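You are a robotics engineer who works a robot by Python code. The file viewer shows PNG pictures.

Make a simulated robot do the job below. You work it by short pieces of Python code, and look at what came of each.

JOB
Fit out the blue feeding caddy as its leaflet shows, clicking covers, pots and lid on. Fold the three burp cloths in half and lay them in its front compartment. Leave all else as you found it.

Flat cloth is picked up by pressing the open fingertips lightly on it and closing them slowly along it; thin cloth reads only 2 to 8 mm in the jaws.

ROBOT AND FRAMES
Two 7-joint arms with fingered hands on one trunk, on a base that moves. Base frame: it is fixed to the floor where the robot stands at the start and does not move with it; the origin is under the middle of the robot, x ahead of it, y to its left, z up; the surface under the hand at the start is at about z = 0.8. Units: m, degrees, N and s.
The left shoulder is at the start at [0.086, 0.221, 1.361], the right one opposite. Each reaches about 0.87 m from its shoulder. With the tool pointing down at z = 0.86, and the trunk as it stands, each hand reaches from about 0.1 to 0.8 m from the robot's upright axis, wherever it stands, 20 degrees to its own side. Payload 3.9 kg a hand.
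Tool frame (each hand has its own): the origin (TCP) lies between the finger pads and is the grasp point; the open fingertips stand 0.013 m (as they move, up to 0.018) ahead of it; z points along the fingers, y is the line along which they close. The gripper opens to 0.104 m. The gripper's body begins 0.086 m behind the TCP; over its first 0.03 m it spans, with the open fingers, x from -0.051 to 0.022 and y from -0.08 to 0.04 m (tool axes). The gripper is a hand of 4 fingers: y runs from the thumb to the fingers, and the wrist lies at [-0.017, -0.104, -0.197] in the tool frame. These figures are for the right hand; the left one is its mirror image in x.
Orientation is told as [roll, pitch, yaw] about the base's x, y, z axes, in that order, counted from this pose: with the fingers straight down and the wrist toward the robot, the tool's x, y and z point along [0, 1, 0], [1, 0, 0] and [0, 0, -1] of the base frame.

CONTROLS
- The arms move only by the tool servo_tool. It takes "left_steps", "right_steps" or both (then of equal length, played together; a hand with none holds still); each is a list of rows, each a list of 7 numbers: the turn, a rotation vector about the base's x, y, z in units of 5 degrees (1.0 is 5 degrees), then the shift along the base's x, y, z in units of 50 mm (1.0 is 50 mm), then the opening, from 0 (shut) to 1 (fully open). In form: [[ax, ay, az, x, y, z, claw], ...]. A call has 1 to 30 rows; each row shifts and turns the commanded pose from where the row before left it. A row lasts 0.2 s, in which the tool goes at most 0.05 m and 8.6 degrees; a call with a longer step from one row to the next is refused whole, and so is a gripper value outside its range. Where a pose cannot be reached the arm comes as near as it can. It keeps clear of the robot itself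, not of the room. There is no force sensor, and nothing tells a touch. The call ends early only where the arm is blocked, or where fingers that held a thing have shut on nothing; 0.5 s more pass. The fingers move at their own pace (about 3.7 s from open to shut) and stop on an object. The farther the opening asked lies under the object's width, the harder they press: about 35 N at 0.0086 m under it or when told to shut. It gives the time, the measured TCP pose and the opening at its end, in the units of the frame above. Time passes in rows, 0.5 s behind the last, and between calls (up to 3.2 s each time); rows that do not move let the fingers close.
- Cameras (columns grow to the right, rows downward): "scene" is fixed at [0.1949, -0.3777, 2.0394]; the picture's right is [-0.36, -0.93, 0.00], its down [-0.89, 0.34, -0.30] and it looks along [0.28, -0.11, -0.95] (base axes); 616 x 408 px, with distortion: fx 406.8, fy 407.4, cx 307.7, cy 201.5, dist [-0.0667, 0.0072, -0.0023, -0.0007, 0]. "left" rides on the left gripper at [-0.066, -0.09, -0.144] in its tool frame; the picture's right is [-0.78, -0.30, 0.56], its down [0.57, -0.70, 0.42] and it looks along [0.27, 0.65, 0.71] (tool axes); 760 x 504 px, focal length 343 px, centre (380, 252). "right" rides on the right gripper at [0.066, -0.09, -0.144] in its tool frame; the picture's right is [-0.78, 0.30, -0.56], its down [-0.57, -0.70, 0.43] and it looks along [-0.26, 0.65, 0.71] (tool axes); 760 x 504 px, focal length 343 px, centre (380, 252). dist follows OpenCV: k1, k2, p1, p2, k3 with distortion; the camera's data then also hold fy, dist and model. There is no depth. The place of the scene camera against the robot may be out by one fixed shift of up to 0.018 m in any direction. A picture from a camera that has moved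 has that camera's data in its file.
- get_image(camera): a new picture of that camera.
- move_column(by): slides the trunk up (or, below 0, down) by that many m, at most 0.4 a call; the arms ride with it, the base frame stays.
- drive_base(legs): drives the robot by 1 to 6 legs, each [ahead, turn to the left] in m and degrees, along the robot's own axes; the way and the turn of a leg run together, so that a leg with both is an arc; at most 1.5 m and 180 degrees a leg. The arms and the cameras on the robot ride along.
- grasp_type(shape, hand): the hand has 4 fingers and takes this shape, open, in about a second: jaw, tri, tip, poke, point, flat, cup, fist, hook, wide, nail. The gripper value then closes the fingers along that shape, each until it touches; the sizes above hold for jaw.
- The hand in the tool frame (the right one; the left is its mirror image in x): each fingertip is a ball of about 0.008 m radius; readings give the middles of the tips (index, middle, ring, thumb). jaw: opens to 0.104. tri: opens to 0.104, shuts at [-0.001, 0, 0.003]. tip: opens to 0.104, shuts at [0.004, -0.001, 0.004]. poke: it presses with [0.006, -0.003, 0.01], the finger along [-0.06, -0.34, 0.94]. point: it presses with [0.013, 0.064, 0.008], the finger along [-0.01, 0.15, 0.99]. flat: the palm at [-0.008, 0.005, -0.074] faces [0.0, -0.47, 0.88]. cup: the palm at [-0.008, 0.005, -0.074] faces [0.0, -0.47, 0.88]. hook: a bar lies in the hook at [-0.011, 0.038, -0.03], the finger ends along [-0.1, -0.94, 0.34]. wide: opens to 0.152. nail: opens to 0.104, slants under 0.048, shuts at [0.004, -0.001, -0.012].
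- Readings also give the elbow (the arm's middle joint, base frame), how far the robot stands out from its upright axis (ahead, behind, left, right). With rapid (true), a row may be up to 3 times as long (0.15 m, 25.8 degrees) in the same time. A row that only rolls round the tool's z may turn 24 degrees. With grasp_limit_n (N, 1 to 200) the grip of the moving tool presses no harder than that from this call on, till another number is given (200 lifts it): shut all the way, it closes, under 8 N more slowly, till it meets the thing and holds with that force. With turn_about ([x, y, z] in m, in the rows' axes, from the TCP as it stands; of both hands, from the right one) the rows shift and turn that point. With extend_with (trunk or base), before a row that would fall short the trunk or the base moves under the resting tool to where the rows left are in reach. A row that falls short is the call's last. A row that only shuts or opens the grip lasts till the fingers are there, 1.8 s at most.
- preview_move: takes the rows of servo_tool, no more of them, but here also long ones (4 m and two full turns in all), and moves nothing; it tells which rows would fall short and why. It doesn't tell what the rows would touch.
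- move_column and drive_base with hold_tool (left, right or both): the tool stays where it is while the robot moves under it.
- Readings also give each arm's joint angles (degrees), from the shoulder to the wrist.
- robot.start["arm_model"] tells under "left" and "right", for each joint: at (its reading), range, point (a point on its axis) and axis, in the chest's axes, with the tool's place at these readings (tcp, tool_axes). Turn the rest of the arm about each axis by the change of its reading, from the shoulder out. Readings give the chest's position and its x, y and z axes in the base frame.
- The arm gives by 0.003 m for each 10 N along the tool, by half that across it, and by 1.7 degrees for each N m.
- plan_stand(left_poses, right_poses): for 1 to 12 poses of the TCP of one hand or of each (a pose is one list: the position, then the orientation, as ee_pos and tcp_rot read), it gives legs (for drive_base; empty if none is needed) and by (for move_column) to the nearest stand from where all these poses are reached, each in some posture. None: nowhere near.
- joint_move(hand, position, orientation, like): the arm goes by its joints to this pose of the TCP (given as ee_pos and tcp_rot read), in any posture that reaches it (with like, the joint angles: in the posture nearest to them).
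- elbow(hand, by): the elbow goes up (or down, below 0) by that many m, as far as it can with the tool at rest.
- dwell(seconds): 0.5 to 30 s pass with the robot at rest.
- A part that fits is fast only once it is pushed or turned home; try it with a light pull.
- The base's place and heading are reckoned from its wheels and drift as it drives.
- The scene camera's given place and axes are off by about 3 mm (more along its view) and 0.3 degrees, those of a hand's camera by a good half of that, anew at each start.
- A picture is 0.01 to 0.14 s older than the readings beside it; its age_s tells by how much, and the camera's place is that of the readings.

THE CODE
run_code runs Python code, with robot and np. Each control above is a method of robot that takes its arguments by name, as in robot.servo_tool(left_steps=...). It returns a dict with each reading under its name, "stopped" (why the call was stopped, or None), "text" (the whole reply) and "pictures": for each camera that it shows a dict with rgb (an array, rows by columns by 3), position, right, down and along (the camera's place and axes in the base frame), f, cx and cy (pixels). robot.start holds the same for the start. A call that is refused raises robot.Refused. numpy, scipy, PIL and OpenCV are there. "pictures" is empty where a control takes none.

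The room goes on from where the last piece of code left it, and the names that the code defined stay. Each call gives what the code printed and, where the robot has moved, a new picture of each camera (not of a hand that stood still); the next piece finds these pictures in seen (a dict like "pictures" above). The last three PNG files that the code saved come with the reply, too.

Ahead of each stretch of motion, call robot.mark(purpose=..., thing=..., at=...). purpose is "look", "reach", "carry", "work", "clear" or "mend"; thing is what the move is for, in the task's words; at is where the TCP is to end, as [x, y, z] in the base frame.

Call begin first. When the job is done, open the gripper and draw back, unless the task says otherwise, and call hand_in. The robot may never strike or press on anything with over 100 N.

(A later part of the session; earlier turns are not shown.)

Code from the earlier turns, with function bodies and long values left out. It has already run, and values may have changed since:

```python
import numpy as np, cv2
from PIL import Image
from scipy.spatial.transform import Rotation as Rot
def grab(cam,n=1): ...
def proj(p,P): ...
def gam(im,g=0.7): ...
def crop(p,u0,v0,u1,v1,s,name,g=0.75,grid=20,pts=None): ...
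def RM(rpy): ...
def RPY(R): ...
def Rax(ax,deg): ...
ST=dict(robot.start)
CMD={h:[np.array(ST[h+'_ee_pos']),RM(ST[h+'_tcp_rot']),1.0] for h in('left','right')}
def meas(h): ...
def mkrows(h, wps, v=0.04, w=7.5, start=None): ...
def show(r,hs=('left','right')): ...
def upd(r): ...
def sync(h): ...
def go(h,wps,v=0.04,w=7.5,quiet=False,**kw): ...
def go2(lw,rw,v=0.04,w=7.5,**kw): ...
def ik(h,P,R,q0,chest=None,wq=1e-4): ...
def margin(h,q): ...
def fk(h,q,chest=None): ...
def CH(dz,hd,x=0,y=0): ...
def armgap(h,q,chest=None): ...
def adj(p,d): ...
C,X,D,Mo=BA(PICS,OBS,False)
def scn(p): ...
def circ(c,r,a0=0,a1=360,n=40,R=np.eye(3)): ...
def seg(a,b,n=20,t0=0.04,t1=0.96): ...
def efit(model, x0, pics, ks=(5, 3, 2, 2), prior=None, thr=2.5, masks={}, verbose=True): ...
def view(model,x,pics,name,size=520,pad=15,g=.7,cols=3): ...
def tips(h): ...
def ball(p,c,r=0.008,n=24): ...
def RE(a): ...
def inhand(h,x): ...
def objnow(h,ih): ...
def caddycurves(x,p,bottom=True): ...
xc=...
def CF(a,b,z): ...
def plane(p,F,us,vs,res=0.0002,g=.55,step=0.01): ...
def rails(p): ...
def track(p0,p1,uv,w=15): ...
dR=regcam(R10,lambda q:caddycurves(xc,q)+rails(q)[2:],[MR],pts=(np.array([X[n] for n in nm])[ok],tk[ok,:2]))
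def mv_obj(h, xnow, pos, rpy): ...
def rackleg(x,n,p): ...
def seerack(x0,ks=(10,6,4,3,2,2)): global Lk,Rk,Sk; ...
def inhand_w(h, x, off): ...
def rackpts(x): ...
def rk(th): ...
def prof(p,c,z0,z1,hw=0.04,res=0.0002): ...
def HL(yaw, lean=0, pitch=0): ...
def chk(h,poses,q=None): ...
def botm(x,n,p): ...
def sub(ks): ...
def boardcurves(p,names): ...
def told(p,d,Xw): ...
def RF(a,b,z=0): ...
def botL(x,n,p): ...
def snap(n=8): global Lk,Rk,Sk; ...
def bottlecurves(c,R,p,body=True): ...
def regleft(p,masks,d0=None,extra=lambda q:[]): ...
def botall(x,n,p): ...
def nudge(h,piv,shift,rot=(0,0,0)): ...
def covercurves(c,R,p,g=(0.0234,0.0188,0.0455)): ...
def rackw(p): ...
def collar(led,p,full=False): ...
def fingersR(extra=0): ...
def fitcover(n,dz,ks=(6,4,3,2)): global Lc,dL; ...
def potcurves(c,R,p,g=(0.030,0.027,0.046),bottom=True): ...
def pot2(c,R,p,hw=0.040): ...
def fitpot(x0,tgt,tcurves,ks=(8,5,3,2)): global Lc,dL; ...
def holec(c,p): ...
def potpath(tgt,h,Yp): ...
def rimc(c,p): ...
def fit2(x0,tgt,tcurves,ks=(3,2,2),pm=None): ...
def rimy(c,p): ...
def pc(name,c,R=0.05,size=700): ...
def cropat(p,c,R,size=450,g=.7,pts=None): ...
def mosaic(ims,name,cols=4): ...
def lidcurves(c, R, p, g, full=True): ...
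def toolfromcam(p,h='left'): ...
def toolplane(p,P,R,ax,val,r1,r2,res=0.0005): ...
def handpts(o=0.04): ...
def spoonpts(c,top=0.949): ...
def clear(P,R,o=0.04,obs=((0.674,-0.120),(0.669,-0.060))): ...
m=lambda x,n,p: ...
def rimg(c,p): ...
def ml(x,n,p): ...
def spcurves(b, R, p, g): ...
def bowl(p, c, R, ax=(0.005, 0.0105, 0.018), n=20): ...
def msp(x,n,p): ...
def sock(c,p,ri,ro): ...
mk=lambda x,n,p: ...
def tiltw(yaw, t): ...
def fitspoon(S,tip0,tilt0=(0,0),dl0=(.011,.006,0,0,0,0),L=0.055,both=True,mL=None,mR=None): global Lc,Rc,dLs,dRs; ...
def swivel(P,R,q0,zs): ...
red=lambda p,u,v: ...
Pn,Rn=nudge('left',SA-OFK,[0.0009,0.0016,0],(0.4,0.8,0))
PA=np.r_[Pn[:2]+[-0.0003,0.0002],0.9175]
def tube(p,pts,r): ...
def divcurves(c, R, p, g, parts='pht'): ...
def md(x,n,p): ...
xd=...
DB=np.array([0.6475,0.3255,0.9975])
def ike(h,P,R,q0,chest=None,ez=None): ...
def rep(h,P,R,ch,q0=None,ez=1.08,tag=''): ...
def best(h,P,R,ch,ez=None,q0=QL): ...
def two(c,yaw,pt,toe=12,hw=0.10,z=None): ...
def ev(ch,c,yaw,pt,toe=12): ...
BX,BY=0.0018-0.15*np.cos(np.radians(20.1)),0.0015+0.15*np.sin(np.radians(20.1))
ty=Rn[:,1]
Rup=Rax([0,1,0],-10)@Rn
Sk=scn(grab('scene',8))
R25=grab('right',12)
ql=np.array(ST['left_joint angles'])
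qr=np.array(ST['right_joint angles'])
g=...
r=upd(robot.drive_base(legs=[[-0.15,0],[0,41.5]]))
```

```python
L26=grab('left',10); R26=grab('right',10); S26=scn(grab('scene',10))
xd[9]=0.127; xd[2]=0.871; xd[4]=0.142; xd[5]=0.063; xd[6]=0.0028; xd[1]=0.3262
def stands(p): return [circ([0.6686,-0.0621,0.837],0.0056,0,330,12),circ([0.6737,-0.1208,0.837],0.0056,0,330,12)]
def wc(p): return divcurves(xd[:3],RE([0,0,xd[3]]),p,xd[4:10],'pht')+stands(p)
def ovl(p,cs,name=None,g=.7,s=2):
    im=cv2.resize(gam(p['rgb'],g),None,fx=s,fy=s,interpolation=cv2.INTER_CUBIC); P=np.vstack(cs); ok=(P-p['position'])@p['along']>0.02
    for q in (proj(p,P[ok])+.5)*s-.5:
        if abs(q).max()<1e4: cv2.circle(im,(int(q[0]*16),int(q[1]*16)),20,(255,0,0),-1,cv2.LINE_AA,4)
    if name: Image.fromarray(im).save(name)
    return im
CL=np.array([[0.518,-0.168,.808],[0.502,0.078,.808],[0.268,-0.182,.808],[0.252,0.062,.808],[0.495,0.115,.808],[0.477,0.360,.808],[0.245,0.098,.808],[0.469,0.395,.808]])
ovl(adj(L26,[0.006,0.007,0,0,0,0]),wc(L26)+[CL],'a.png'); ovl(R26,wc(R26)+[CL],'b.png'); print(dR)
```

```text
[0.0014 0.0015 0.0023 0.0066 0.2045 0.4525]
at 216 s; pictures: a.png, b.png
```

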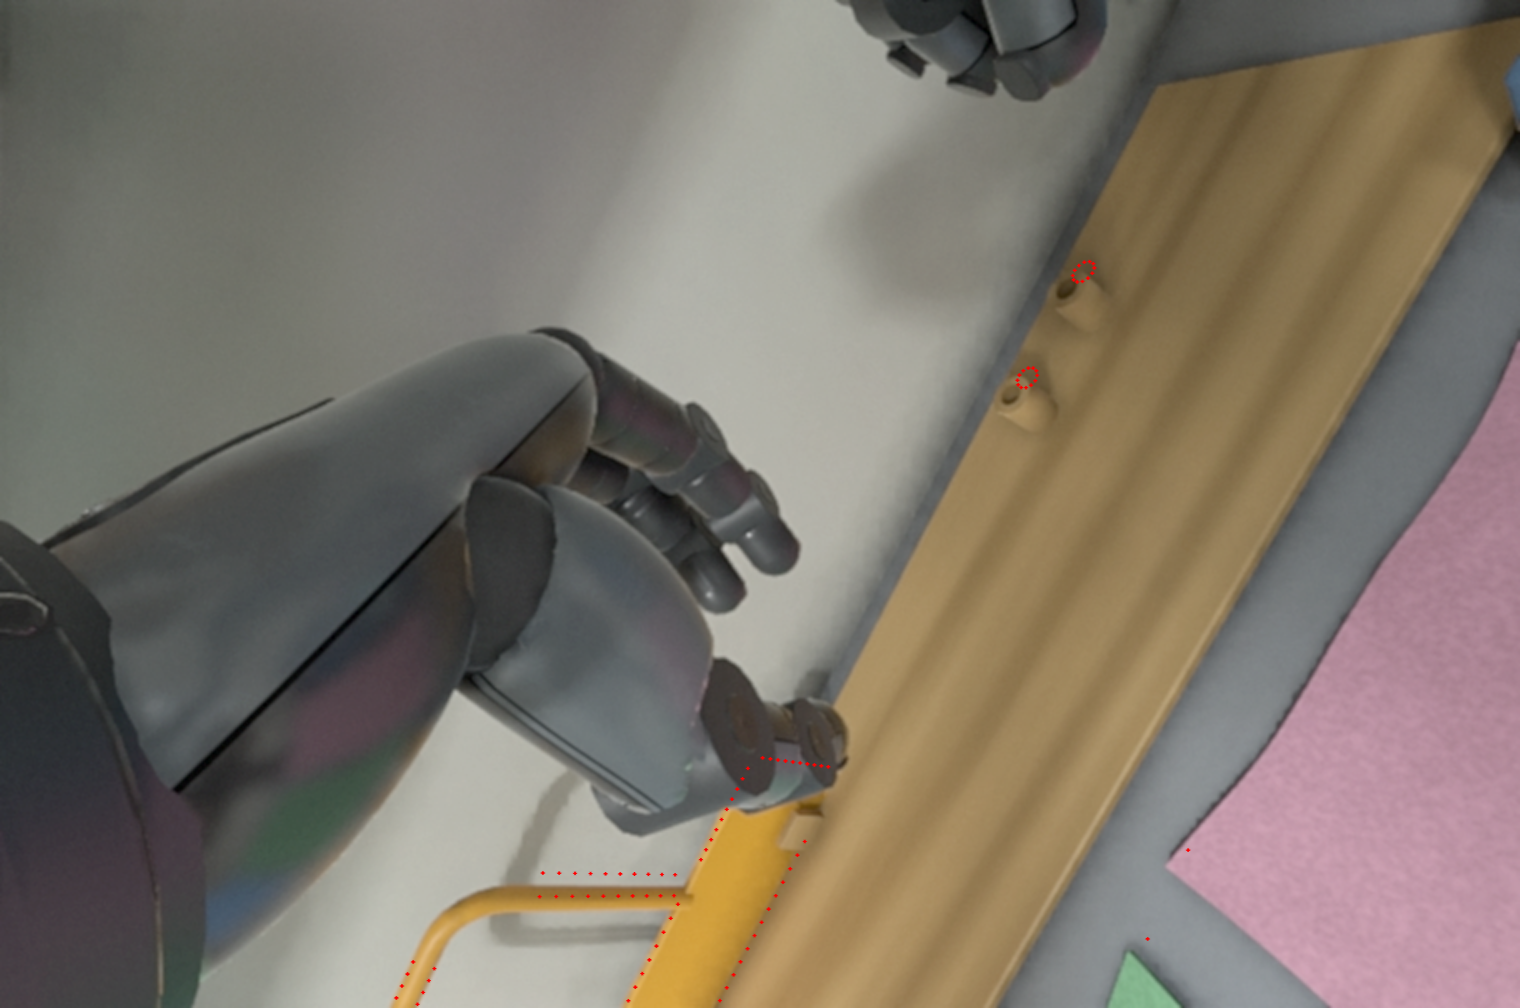

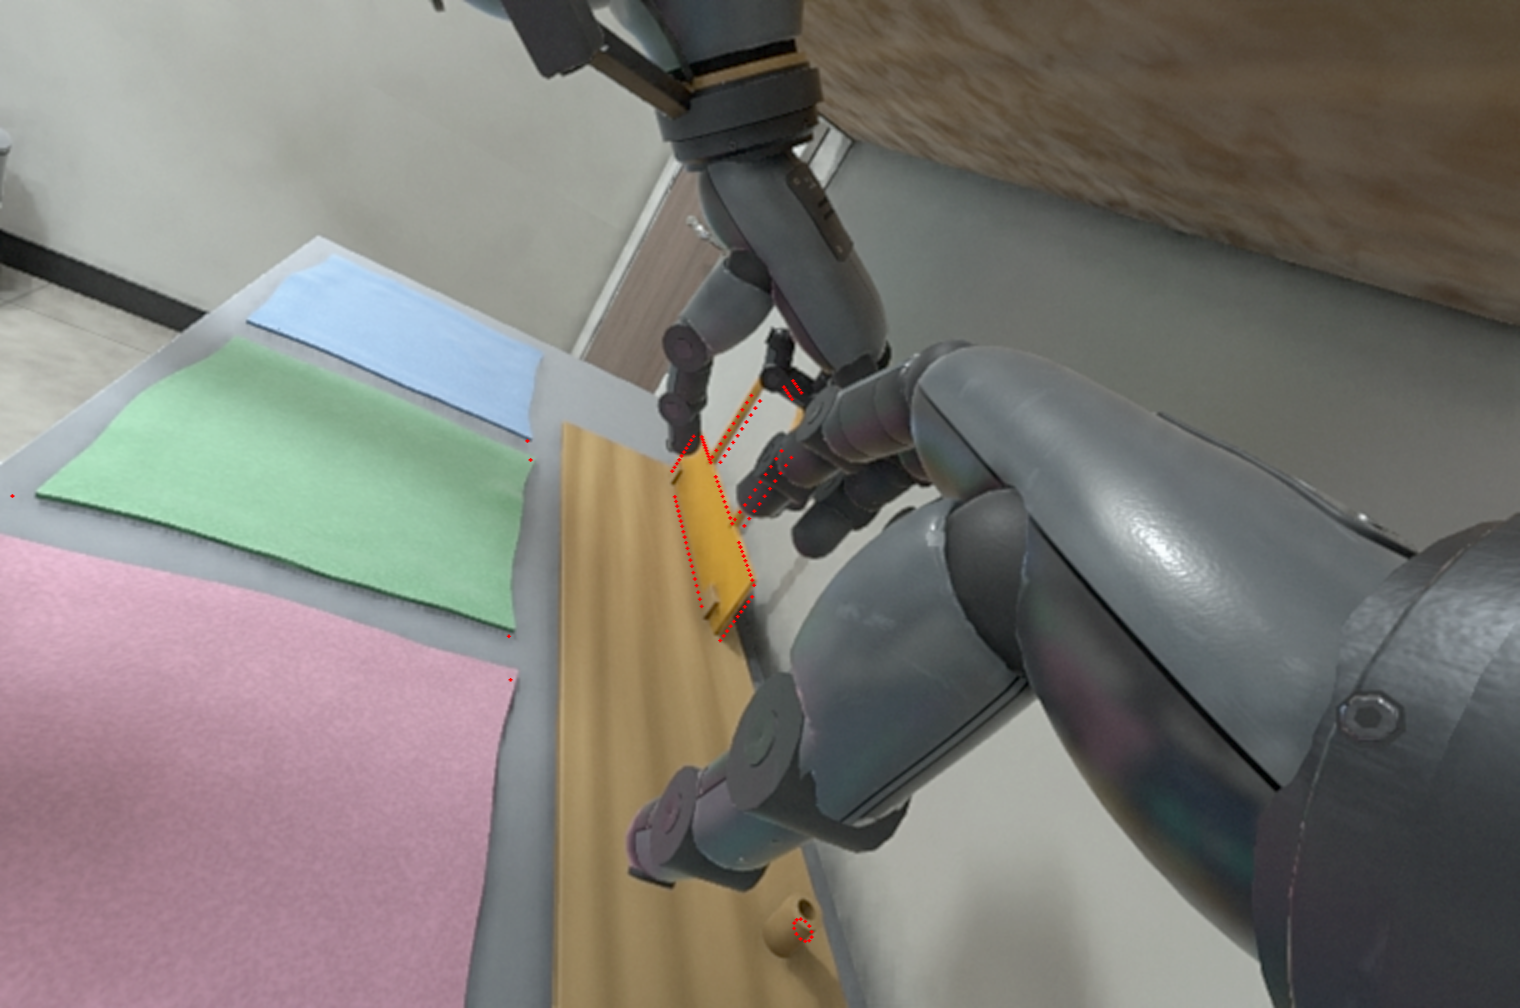

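```python
RD=HL(5.5,0,-25)
hov=np.array([0.607,0.33,1.026])
lw=[([0.47,0.30,1.01],RM([5,-16,-24]),0.5),([0.42,0.57,1.0],RM([-6,-28,-28]),0.5)]
rw=[([0.49,0.03,1.03],HL(48,4,-27),0.3,5),([0.53,0.22,1.03],HL(17,1,-26),0.3,6),(hov,RD,0.3,4)]
def path(h,wps,v=0.045,w=7.5):
    rows,_=mkrows(h,wps,v,w); P,R=CMD[h][0].copy(),CMD[h][1].copy(); q=np.array(ST[h+'_joint angles'],float); out=[]
    for a in rows:
        R=Rot.from_rotvec(np.radians(np.array(a[:3])*5)).as_matrix()@R; P=P+np.array(a[3:6])*0.05
        q,e=ik(h,P,R,q,None,wq=3e-4); out.append((P,R,q,e))
    return out
def body(h,P,R,q):
    H,rr=handpts(0.04); H=H*([1,1,1] if h=='left' else [-1,1,1]); pts=fk(h,q)[2]; e=armgap(h,q)[1]; s=np.linspace(0,1,6)[:,None]
    A=np.r_[pts[3]*(1-s)+pts[4]*s,pts[4]*(1-s)+e*s,e*(1-s)+pts[5]*s,pts[5]*(1-s)+pts[6]*s]
    return np.r_[P+H@R.T,A],np.r_[rr,np.full(len(A),0.048)]
def chk2(lw,rw,v=0.045,w=7.5,every=2):
    a=path('left',lw,v,w); b=path('right',rw,v,w); n=max(len(a),len(b))
    for i in list(range(0,n-1,every))+[n-1]:
        A=a[min(i,len(a)-1)]; B=b[min(i,len(b)-1)]; pa,ra=body('left',*A[:3]); pb,rb=body('right',*B[:3])
        D=(np.linalg.norm(pa[:,None]-pb[None],axis=2)-ra[:,None]-rb[None]).min()
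        print(i,'L',A[0].round(2),'e%.3f m%2.0f sh%.3f'%(A[3],margin('left',A[2]),armgap('left',A[2])[0]),'| R',B[0].round(2),'e%.3f m%2.0f sh%.3f'%(B[3],margin('right',B[2]),armgap('right',B[2])[0]),'| gap %.3f'%D)
    print(A[2].round(),B[2].round())
chk2(lw,rw)
```

```text
0 L [0.52 0.09 1.01] e0.000 m36 sh0.069 | R [ 0.5  -0.09  1.03] e0.000 m44 sh0.049 | gap 0.098
2 L [0.5  0.18 1.01] e0.000 m52 sh0.089 | R [ 0.5  -0.03  1.03] e0.000 m28 sh0.081 | gap 0.124
4 L [0.48 0.26 1.01] e0.000 m46 sh0.108 | R [0.49 0.03 1.03] e0.000 m18 sh0.109 | gap 0.156
6 L [0.46 0.34 1.01] e0.000 m44 sh0.124 | R [0.5  0.09 1.03] e0.000 m21 sh0.112 | gap 0.179
8 L [0.45 0.42 1.01] e0.000 m31 sh0.137 | R [0.52 0.16 1.03] e0.000 m30 sh0.112 | gap 0.204
10 L [0.43 0.49 1.  ] e0.000 m20 sh0.149 | R [0.53 0.22 1.03] e0.000 m36 sh0.107 | gap 0.218
12 L [0.42 0.57 1.  ] e0.000 m15 sh0.162 | R [0.57 0.28 1.03] e0.000 m30 sh0.072 | gap 0.216
14 L [0.42 0.57 1.  ] e0.000 m15 sh0.162 | R [0.61 0.33 1.03] e0.000 m24 sh0.040 | gap 0.148
[  88.   60. -132.   62.   44.   50.   63.] [ 57.   1. -31.  51. -22. -64.  66.]
at 216 s; pictures: none, as the robot has not moved
```

```python
PLs=np.array([0.42,0.56,1.0]); RLs=RM([-6,-26,-28])
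q1,e=ike('left',PLs,RLs,np.array([35,45,-35,75,45,-45,10.]),None,1.07); print(q1.round(),e,fk('left',q1)[2][3])
q0=np.array(ST['left_joint angles'])
for s in np.linspace(0,1,9):
    q=q0*(1-s)+q1*s; P,R,pts=fk('left',q); print(P.round(3),RPY(R).round(),armgap('left',q)[0],pts[3].round(2))
```

```text
[ 40.  31.   4.  68.  79. -75. -50.] 1.6478688706498023e-06 [-0.0096  0.4823  1.0738]
[0.535 0.05  1.008] [ 16.  -5. -20.] 0.059 [0.15 0.28 1.26]
[0.53  0.067 1.013] [  9.  -1. -22.] 0.038 [0.15 0.31 1.23]
[0.53  0.099 1.02 ] [  2.  -0. -24.] 0.016 [0.14 0.34 1.21]
[0.531 0.147 1.028] [ -5.  -1. -27.] 0.0 [0.13 0.37 1.18]
[0.531 0.21  1.031] [-10.  -4. -28.] -0.003 [0.11 0.39 1.16]
[0.523 0.287 1.029] [-13.  -9. -29.] 0.012 [0.09 0.42 1.13]
[0.504 0.374 1.021] [-13. -15. -29.] 0.046 [0.06 0.44 1.11]
[0.47  0.466 1.011] [-11. -21. -28.] 0.09 [0.03 0.46 1.09]
[0.42 0.56 1.  ] [ -6. -26. -28.] 0.151 [-0.01  0.48  1.07]
at 216 s; pictures: none, as the robot has not moved
```

```python
swivel(*meas('left'),np.array(ST['left_joint angles']),[1.25,1.21,1.17,1.13,1.09,1.05])
qs,_=ike('left',*meas('left'),np.array([50,10,-50,70,20,-70,30.]),None,1.07)
keep=ST['left_joint angles']; ST['left_joint angles']=list(qs); lw=[([0.47,0.30,1.01],RM([5,-16,-24]),0.5),(PLs,RLs,0.5)]; chk2(lw,rw); ST['left_joint angles']=keep
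```

```text
[ 96.   1. -93.  61.  56. -51.  52.] [0.149 0.286 1.25 ] shelf 0.059 m 24
   [ 87.  -1. -81.  59.  45. -57.  45.] [0.146 0.288 1.21 ] shelf 0.06 m 22
   [ 78.  -5. -68.  57.  33. -62.  37.] [0.137 0.276 1.17 ] shelf 0.06 m 18
   [ 68. -15. -48.  52.  13. -66.  24.] [0.118 0.238 1.13 ] shelf 0.061 m 8
   [ 61. -27. -28.  49.  -8. -66.  13.] [0.095 0.194 1.11 ] shelf 0.067 m -4
   [ 58. -27. -29.  52.  -9. -66.  12.] [0.09  0.195 1.101] shelf 0.073 m -4
0 L [0.52 0.09 1.01] e0.000 m17 sh0.071 | R [ 0.5  -0.09  1.03] e0.000 m44 sh0.049 | gap 0.098
2 L [0.5  0.18 1.01] e0.000 m30 sh0.091 | R [ 0.5  -0.03  1.03] e0.000 m28 sh0.081 | gap 0.124
4 L [0.48 0.26 1.01] e0.000 m41 sh0.112 | R [0.49 0.03 1.03] e0.000 m18 sh0.109 | gap 0.156
6 L [0.46 0.34 1.01] e0.000 m46 sh0.129 | R [0.5  0.09 1.03] e0.000 m21 sh0.112 | gap 0.184
8 L [0.44 0.43 1.01] e0.000 m51 sh0.144 | R [0.52 0.16 1.03] e0.000 m30 sh0.112 | gap 0.219
10 L [0.43 0.52 1.  ] e0.000 m50 sh0.154 | R [0.53 0.22 1.03] e0.000 m36 sh0.107 | gap 0.241
12 L [0.42 0.56 1.  ] e0.000 m45 sh0.152 | R [0.57 0.28 1.03] e0.000 m30 sh0.072 | gap 0.206
14 L [0.42 0.56 1.  ] e0.000 m45 sh0.152 | R [0.61 0.33 1.03] e0.000 m24 sh0.040 | gap 0.139
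[ 40.  37.  -3.  68.  87. -70. -49.] [ 57.   1. -31.  51. -22. -64.  66.]
at 216 s; pictures: none, as the robot has not moved
```

```python
robot.mark(purpose='clear',thing='left arm out of the way of the orange divider',at=list(map(float,PLs)))
r=upd(robot.elbow(hand='left',by=-0.11))
r=upd(robot.grasp_type(shape='tri',hand='right')); CMD['right'][2]=1.0
print(ST['left_joint angles'],ST['left_elbow'])
chk2(lw,rw,every=4)
robot.mark(purpose='reach',thing='orange divider',at=list(map(float,DB+[0,0.006,0])))
r=go2(lw,rw,v=0.045)
L27=grab('left',10); R27=grab('right',10)
```

```text
[73.2, -9.0, -59.7, 55.2, 24.6, -64.6, 31.7] [0.1291, 0.2639, 1.1488]
0 L [0.52 0.09 1.01] e0.000 m23 sh0.070 | R [ 0.5  -0.09  1.03] e0.000 m44 sh0.049 | gap 0.098
4 L [0.48 0.26 1.01] e0.000 m48 sh0.111 | R [0.49 0.03 1.03] e0.000 m18 sh0.109 | gap 0.156
8 L [0.44 0.43 1.01] e0.000 m50 sh0.143 | R [0.52 0.16 1.03] e0.000 m30 sh0.112 | gap 0.219
12 L [0.42 0.56 1.  ] e0.000 m52 sh0.151 | R [0.57 0.28 1.03] e0.000 m30 sh0.072 | gap 0.206
14 L [0.42 0.56 1.  ] e0.000 m52 sh0.151 | R [0.61 0.33 1.03] e0.000 m24 sh0.040 | gap 0.139
[ 41.  44. -14.  69.  98. -63. -49.] [ 57.   1. -31.  51. -22. -64.  66.]
left pos [0.4202 0.5592 1.0007] rot [-5.8, -25.9, -28.1] open 0.0506 err [ 0.2 -0.8  0.7] angerr [ 0.2  0.  -0. ] 
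   q [42.6, 47.9, -19.6, 68.3, 103.4, -60.1, -50.0] elb [-0.0409, 0.531, 1.1212]
right pos [0.6068 0.3301 1.0265] rot [-0.1, -25.1, 5.6] open 0.0294 err [-0.2  0.1  0.5] angerr [-0.1 -0.1  0.1] 
   q [60.6, 8.4, -45.2, 54.2, -9.5, -66.9, 73.1] elb [0.2509, 0.0062, 1.1099]
  stopped None t 222.2 chest [-0.1418, 0.0515, 1.2345] base [-0.1389, 0.0523, 22.6]
at 222 s; pictures: scene, right, left
```

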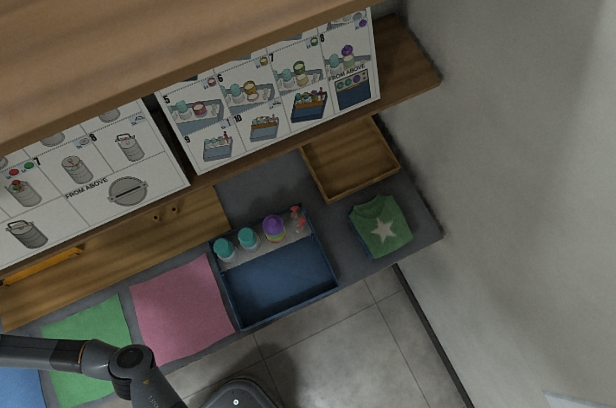

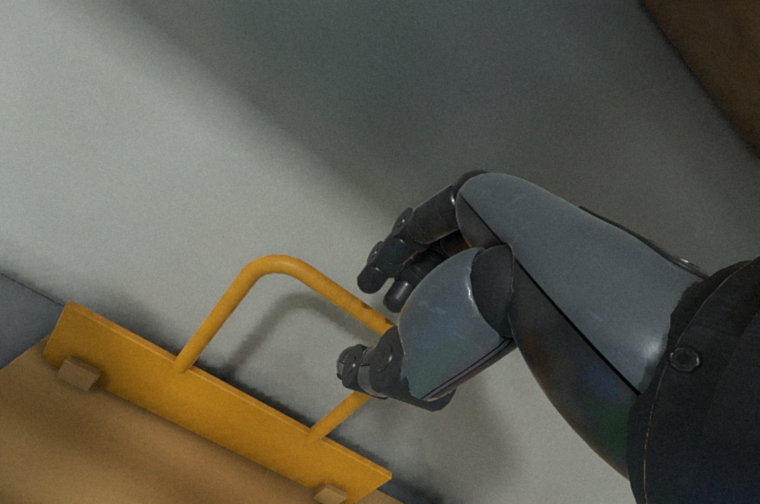

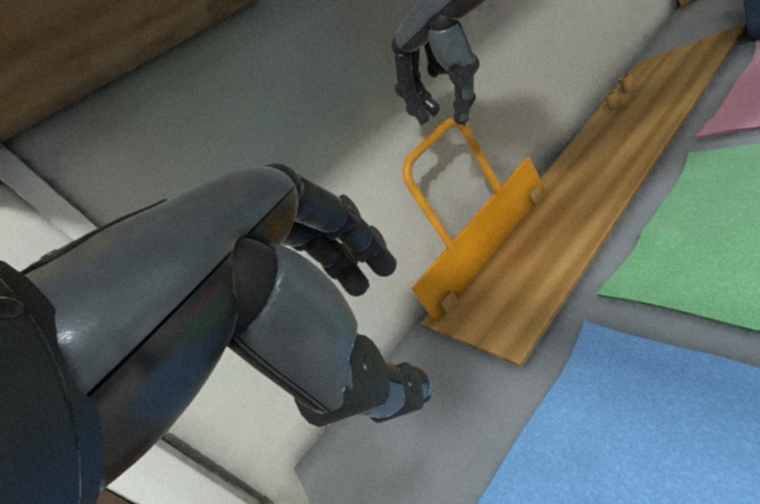

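```python
S27=scn(grab('scene',24))
MRH=np.array([[355,285],[372,240],[400,205],[460,168],[760,250],[760,504],[630,504],[560,410],[515,345],[455,402],[432,413],[375,400],[335,380],[335,355],[350,343],[385,330],[398,312],[383,300],[368,296]])
def arch(c,R,g,rc=0.022):
    L,H,t,w,r,hb=g; o=[]
    for e in(-1,1):
        a=np.radians(np.linspace(10,80,6)); o.append(np.array(c)+np.stack([0*a,e*(w-rc+rc*np.cos(a)),hb-rc+rc*np.sin(a)],1)@R.T)
    return o
def div2(c,R,p,g,bottom=True):
    L,H,t,w,r,hb=g; W=lambda a,b,z:np.array(c)+R@[a,b,z]
    cs=divcurves(c,R,p,g,'ph'); 
    if not bottom: cs=cs[:5]+cs[6:]
    cs+=tube(p,seg(W(0,-0.033,hb),W(0,0.033,hb),12),r)
    return cs
def md2(x,n,p):
    i=dict(R=0,L=4,R25=8)[n]; return div2(x[i:i+3],RE([x[18],x[19],x[i+3]]),p,x[12:18])
g0=xd[4:10].copy()
x0=np.r_[xd[:3]+[0,0.006,0],5.3,xd[:3]+[-0.003,0.003,0],5.3,xd[:3],5,g0,0,0]
pics=dict(R=R27,L=L27,R25=adj(R25,dR))
pr=np.array([.006,.006,.002,1]*3+[.002,.002,.0005,.002,.001,.003,.4,1])
xx=efit(md2,x0,pics,ks=(12,8,5,3,2,2),prior=pr,masks=dict(R=[MRH]),thr=2)
print(xx[:4],xx[4:8],xx[8:12],xx[12:]); view(md2,xx,pics,'a.png',size=900,pad=10,cols=2)
```

```text
R 124 / 134 med 0.25 | L 134 / 134 med 0.24 | R25 134 / 134 med 0.26 | 
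[0.649  0.3385 0.8719 5.2918] [0.6423 0.3305 0.8741 5.6924] [0.6488 0.3289 0.8707 4.146 ] [0.1444 0.0615 0.0033 0.0604 0.0055 0.1264 0.1428 0.2595]
at 222 s; pictures: a.png
```

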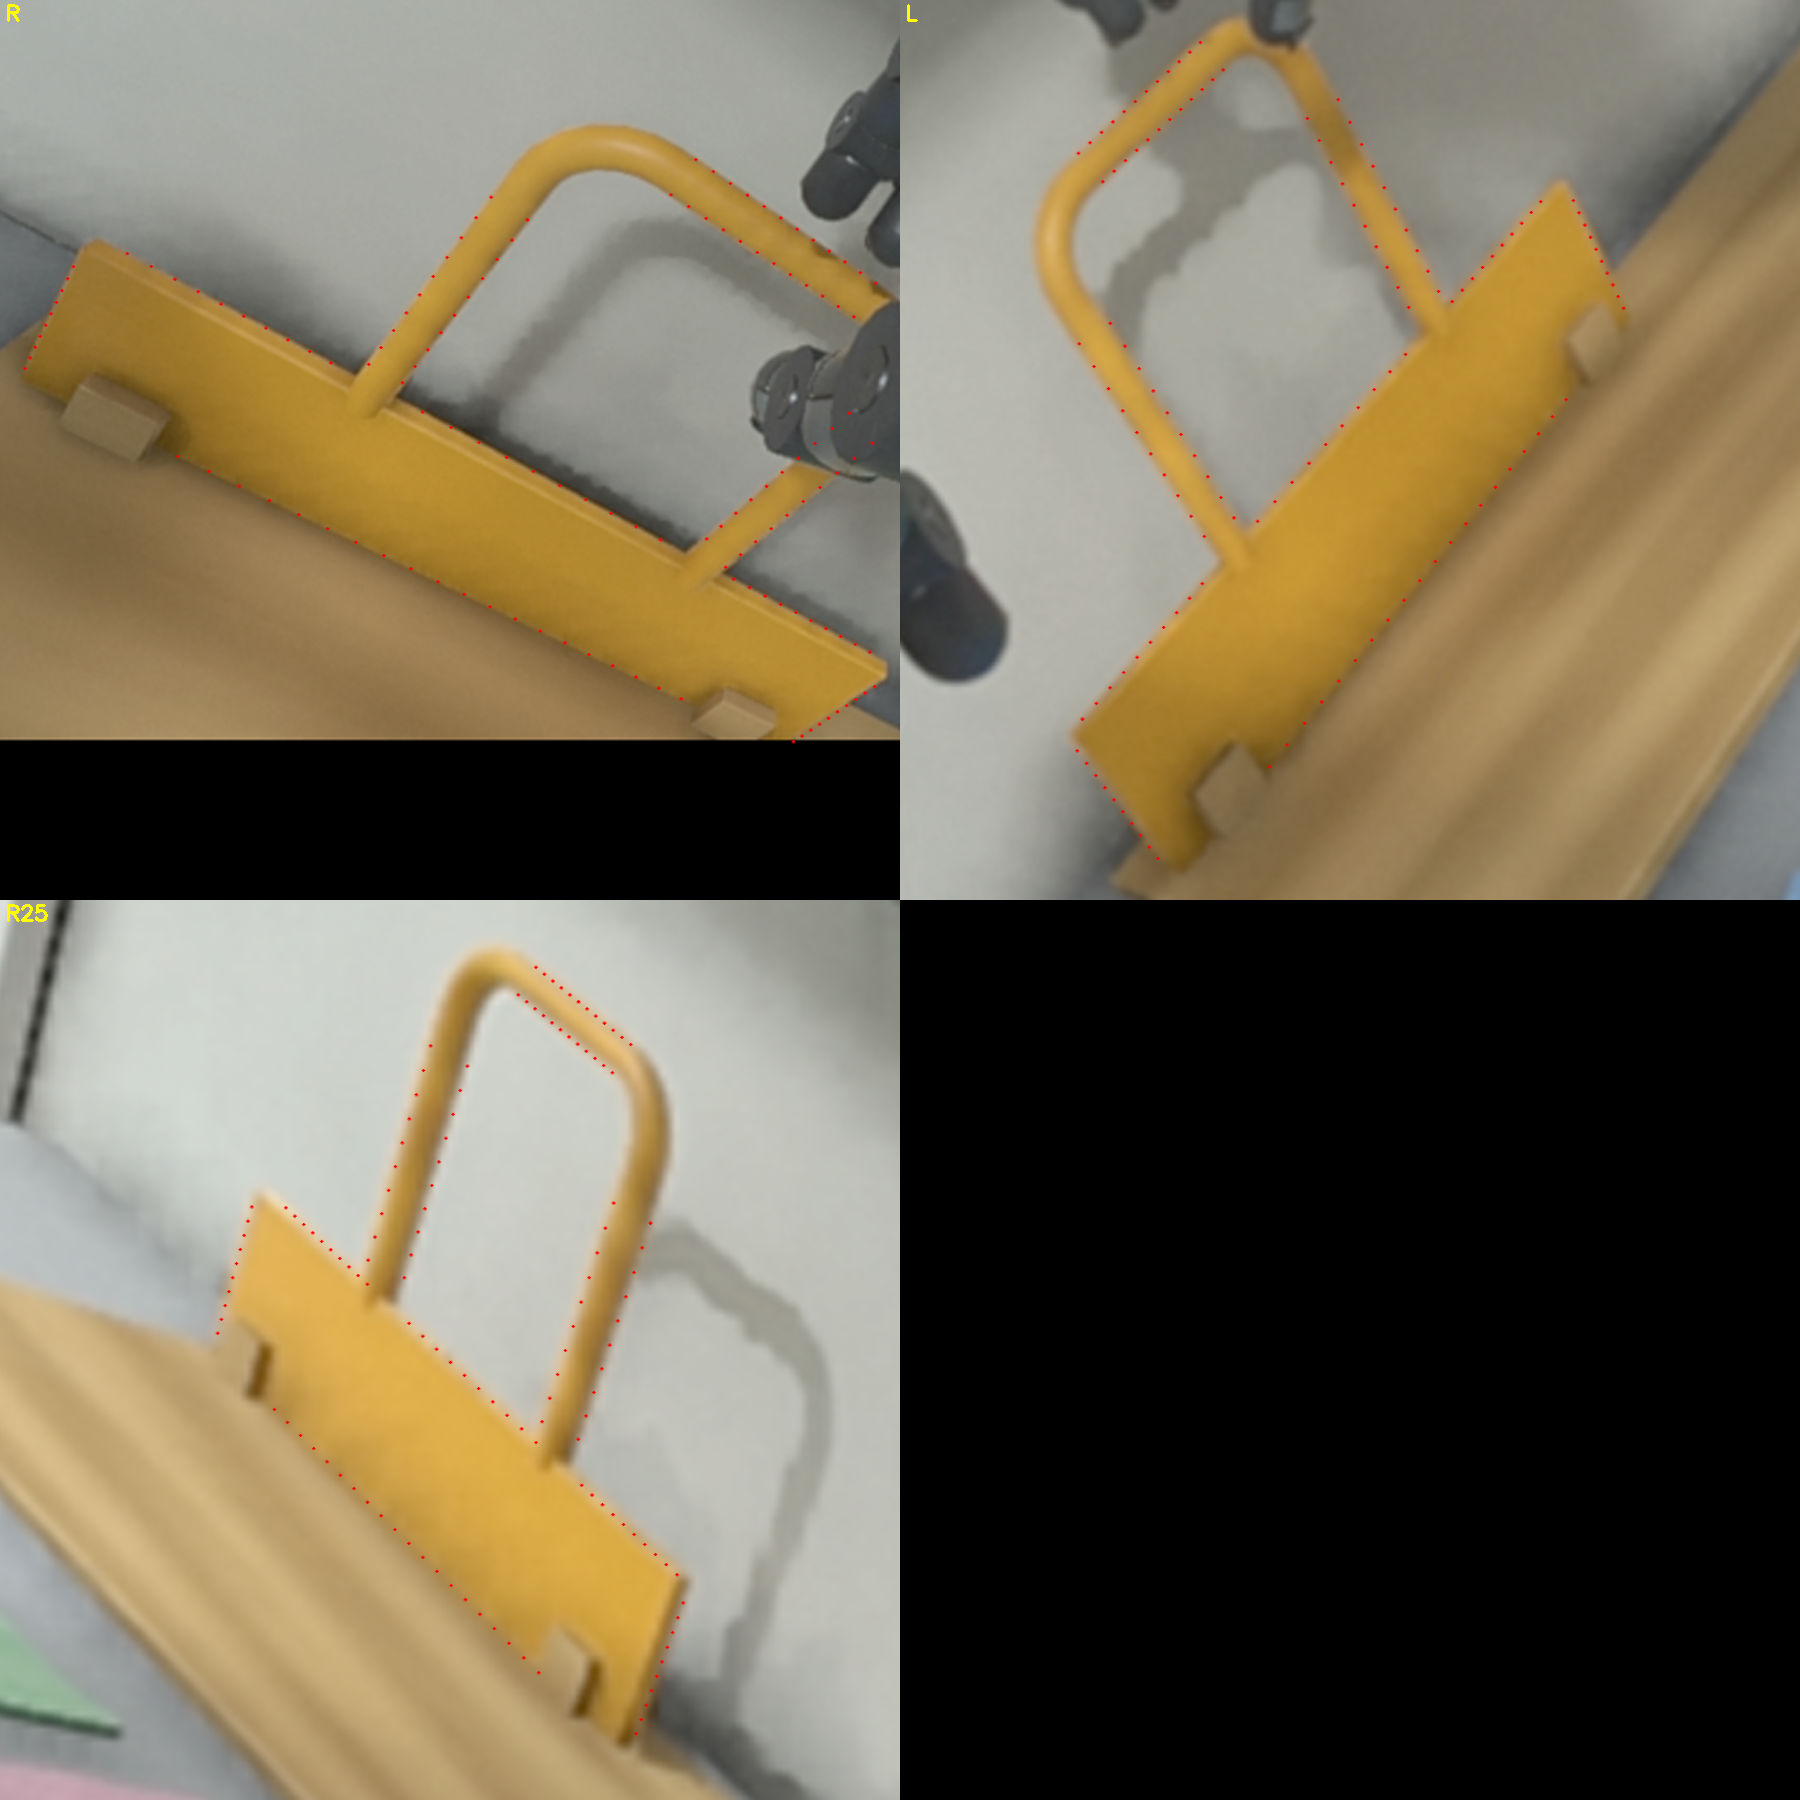

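```python
GD=xx[12:18].copy(); T=tips('right'); off=xx[4:7]-xx[:3]
B=xx[:3]+RE([xx[18],xx[19],xx[3]])@[0,0,GD[5]]; print(B,T)
def rings(p,T,r=0.0065): return np.vstack([ball(p,t,r,16) for t in T])
mosaic([cropat(R27,T[[0,1,3]].mean(0),0.05,750,.6,np.r_[T,rings(R27,T[[0,1,3]])]),cropat(L27,T[[0,1,3]].mean(0)+off,0.06,750,.6,np.r_[T+off,rings(L27,T[[0,1,3]]+off),[B+off]])],'a.png',2)
print(xc)
mc=lambda x,n,p: caddycurves(np.r_[x[:3],xc[3:]],p)
xc2=efit(mc,xc[:3]+[-0.001,0.002,0.5],dict(S=S27),ks=(4,3,3),prior=np.array([.004,.004,1]),thr=1.5); print(xc2)
xc1=efit(mc,xc[:3],dict(S=C['S']),ks=(4,3,3),prior=np.array([.004,.004,1]),thr=1.5); print(xc1)
view(mc,xc2,dict(S=S27),'b.png',size=900,pad=6)
```

```text
[0.6496 0.3382 0.9983] [[0.6285 0.3412 1.0332]
 [0.6307 0.3207 1.0322]
 [0.581  0.2973 1.0726]
 [0.5867 0.3284 1.0133]]
[ 0.4067 -0.3513  2.5141  0.272   0.2963  0.8717  0.8037  0.0035]
S 185 / 220 med 0.25 | 
[ 0.4038 -0.3507  2.8219]
S 176 / 220 med 0.31 | 
[ 0.4059 -0.3515  2.1989]
at 222 s; pictures: a.png, b.png
```

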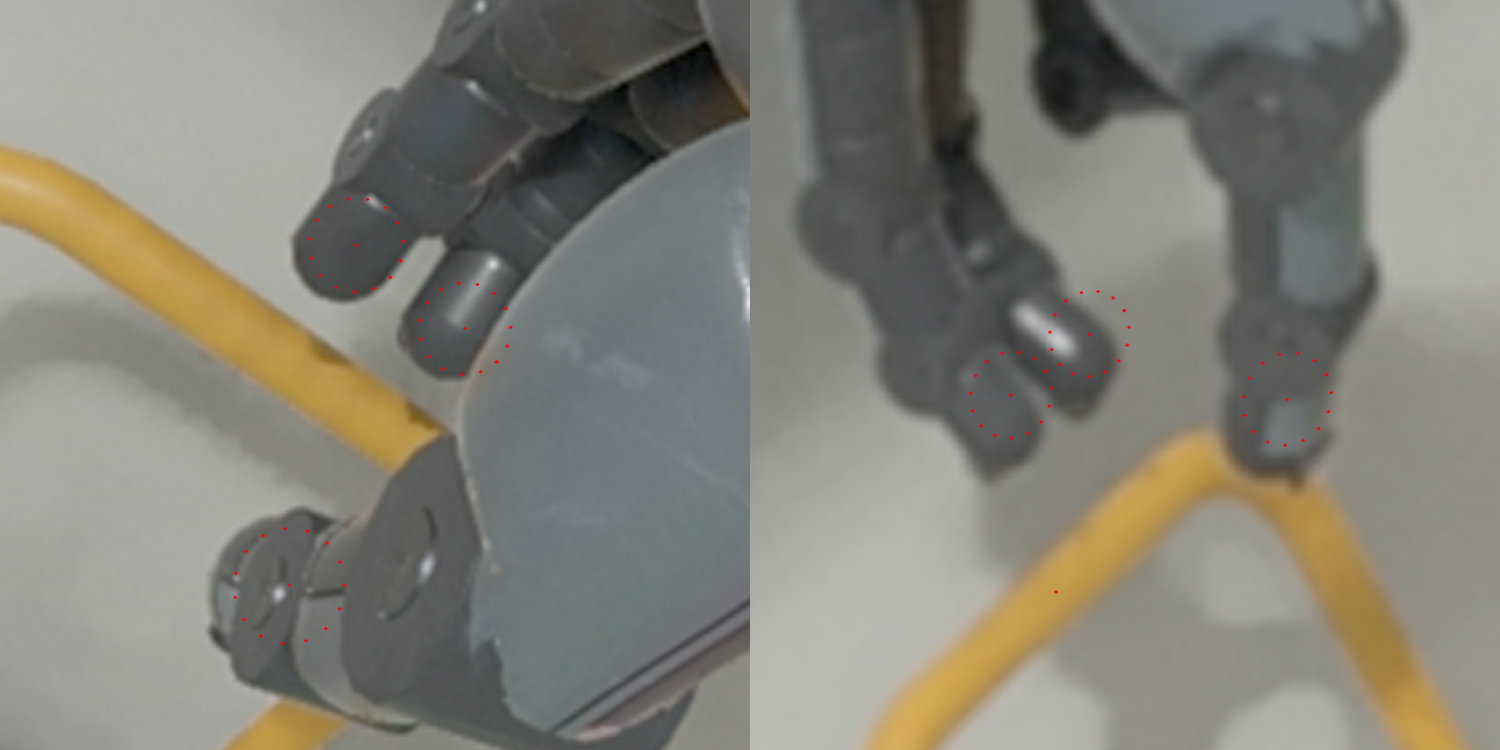

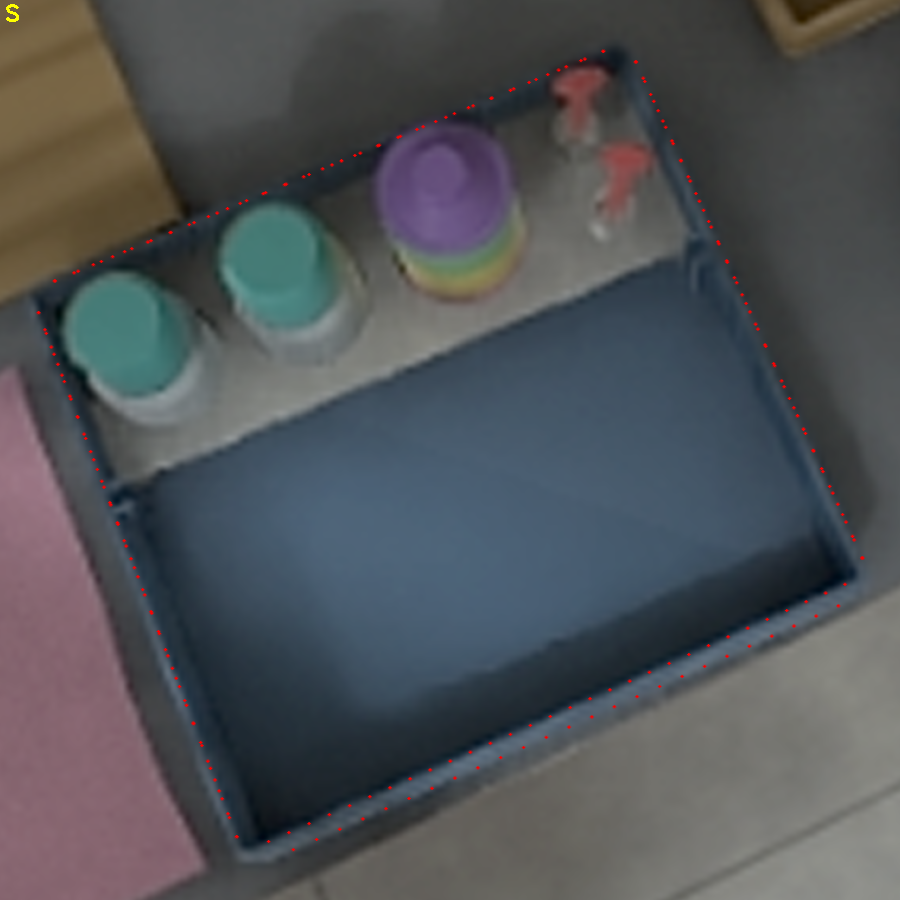

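```python
RD=HL(5.4,0,-25)
GB=B-RD@[-0.001,0,0.005]; print(GB)
r=go('right',[(GB+[-0.010,0,0.019],RD,0.28,1),(GB+[-0.003,0,0.007],RD,0.26,1),(GB,RD,0.26,1)])
L28=grab('left',8); R28=grab('right',8); T=tips('right')
Bx=np.array([B+RE([0,0,5.3])@[0,b,0] for b in np.linspace(-0.03,0.03,13)])
mosaic([cropat(R28,T[[0,1,3]].mean(0),0.05,750,.6,np.r_[T,Bx]),cropat(L28,T[[0,1,3]].mean(0)+off,0.06,750,.6,np.r_[T+off,Bx+off])],'a.png',2)
```

```text
[0.6474 0.339  1.0028]
right pos [0.6475 0.3402 1.0036] rot [-0.1, -25.0, 5.3] open 0.0269 err [0.1 1.2 0.8] angerr [-0.1 -0.  -0.1] 
   q [69.1, 2.4, -47.7, 30.2, -7.1, -53.7, 77.1] elb [0.242, 0.047, 1.144]
  stopped None t 223.2 chest [-0.1415, 0.0527, 1.2343] base [-0.1388, 0.0523, 22.6]
at 223 s; pictures: scene, right, a.png
```

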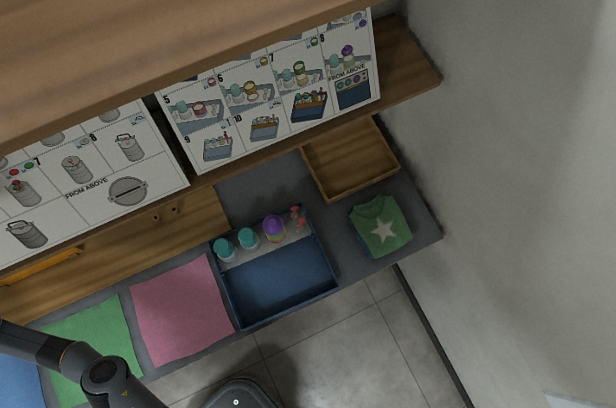

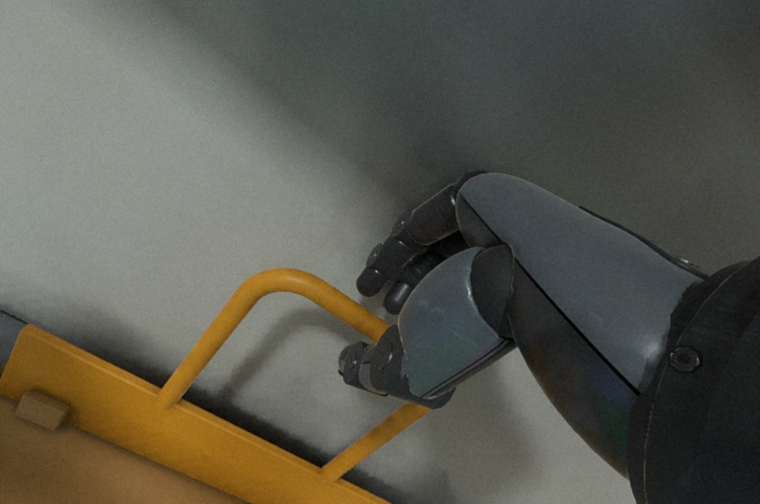

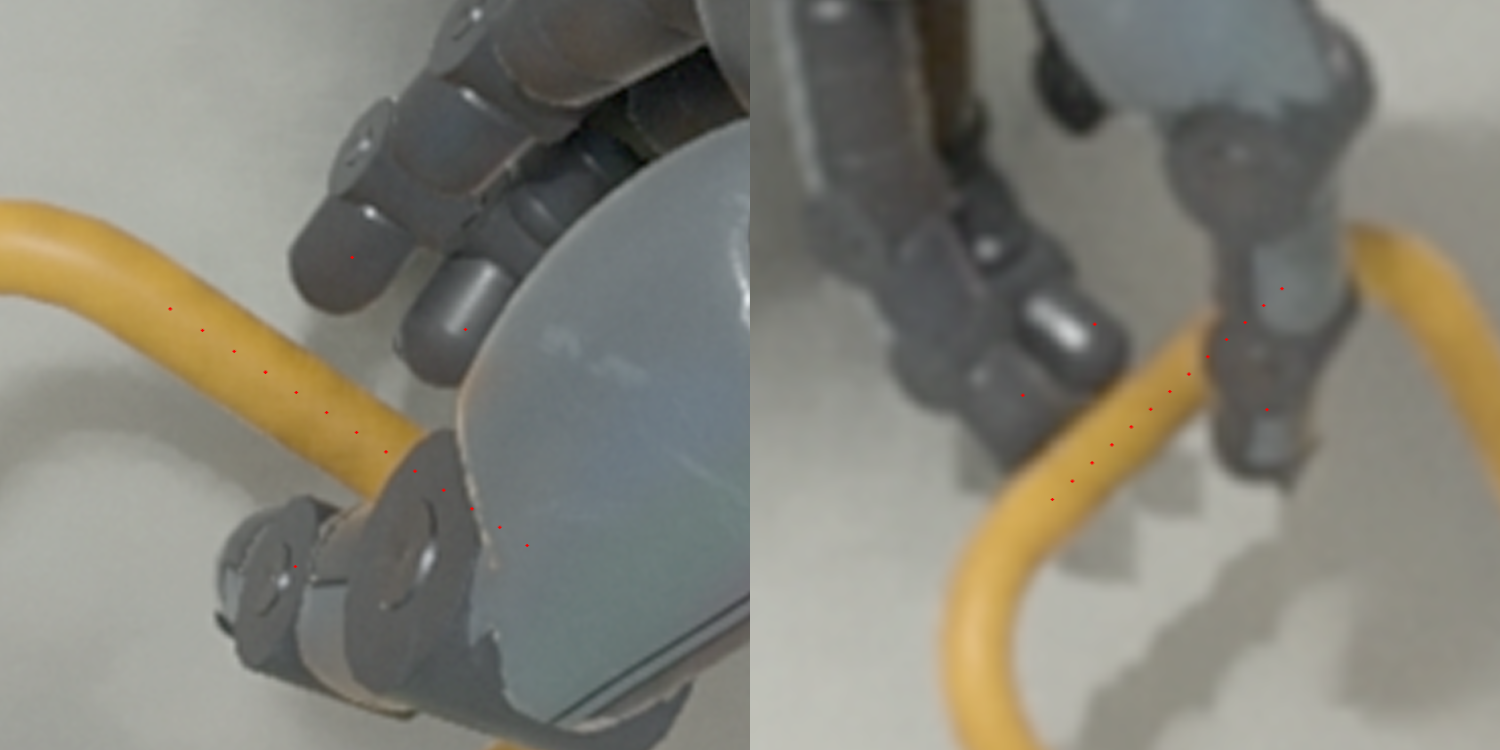

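```python
r=go('right',[(GB+[0,-0.0005,-0.0008],RD,0.26,1),(None,None,0,1),(None,None,0,2)],grasp_limit_n=18)
print(ST['right_fingertips'])
def fitdiv(x0,pics,masks,ks=(5,3,2,2),prior=(.005,.005,.005,3,3,3),name='a.png',size=900):
    m=lambda x,n,p: div2(x[:3]+(off if n=='L' else 0),RE(x[3:6]),p,GD)
    x=efit(m,x0,pics,ks=ks,prior=np.array(prior),masks=masks,thr=2)
    if name: view(m,x,pics,name,size=size,pad=10,cols=2)
    return x
MRH=np.array([[345,300],[372,240],[400,205],[460,168],[760,250],[760,504],[630,504],[560,410],[515,345],[455,402],[432,413],[375,400],[340,370],[338,325]])
R29=grab('right',8); L29=grab('left',8)
x1=fitdiv(np.r_[xx[:3],xx[18],xx[19],xx[3]],dict(R=R29),dict(R=[MRH])); print(x1)
IHD=inhand('right',x1); print(IHD[0]+IHD[1]@[0,0,GD[5]])
T=tips('right'); mosaic([cropat(R29,T[[0,1,3]].mean(0),0.05,750,.6,np.r_[T,Bx]),cropat(L29,T[[0,1,3]].mean(0)+off,0.06,750,.6,np.r_[T+off,Bx+off])],'b.png',2)
```

```text
right pos [0.6477 0.339  1.0028] rot [-0.1, -25.0, 5.3] open 0.0053 err [0.3 0.5 0.8] angerr [-0.1 -0.  -0.1] 
   q [68.8, 2.6, -47.6, 30.7, -7.3, -53.8, 77.1] elb [0.2421, 0.046, 1.143]
  stopped None t 225.9 chest [-0.1413, 0.0526, 1.2343] base [-0.1388, 0.0523, 22.6]
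[[0.007, 0.0105, 0.0041], [-0.0109, 0.0108, 0.0035], [-0.0301, -0.005, -0.0638], [0.0002, -0.0123, 0.0021]]
R 91 / 134 med 0.25 | 
[0.6486 0.3394 0.8734 0.5508 0.6807 4.9999]
[-0.0009  0.0009  0.0038]
at 226 s; pictures: scene, right, a.png, b.png
```

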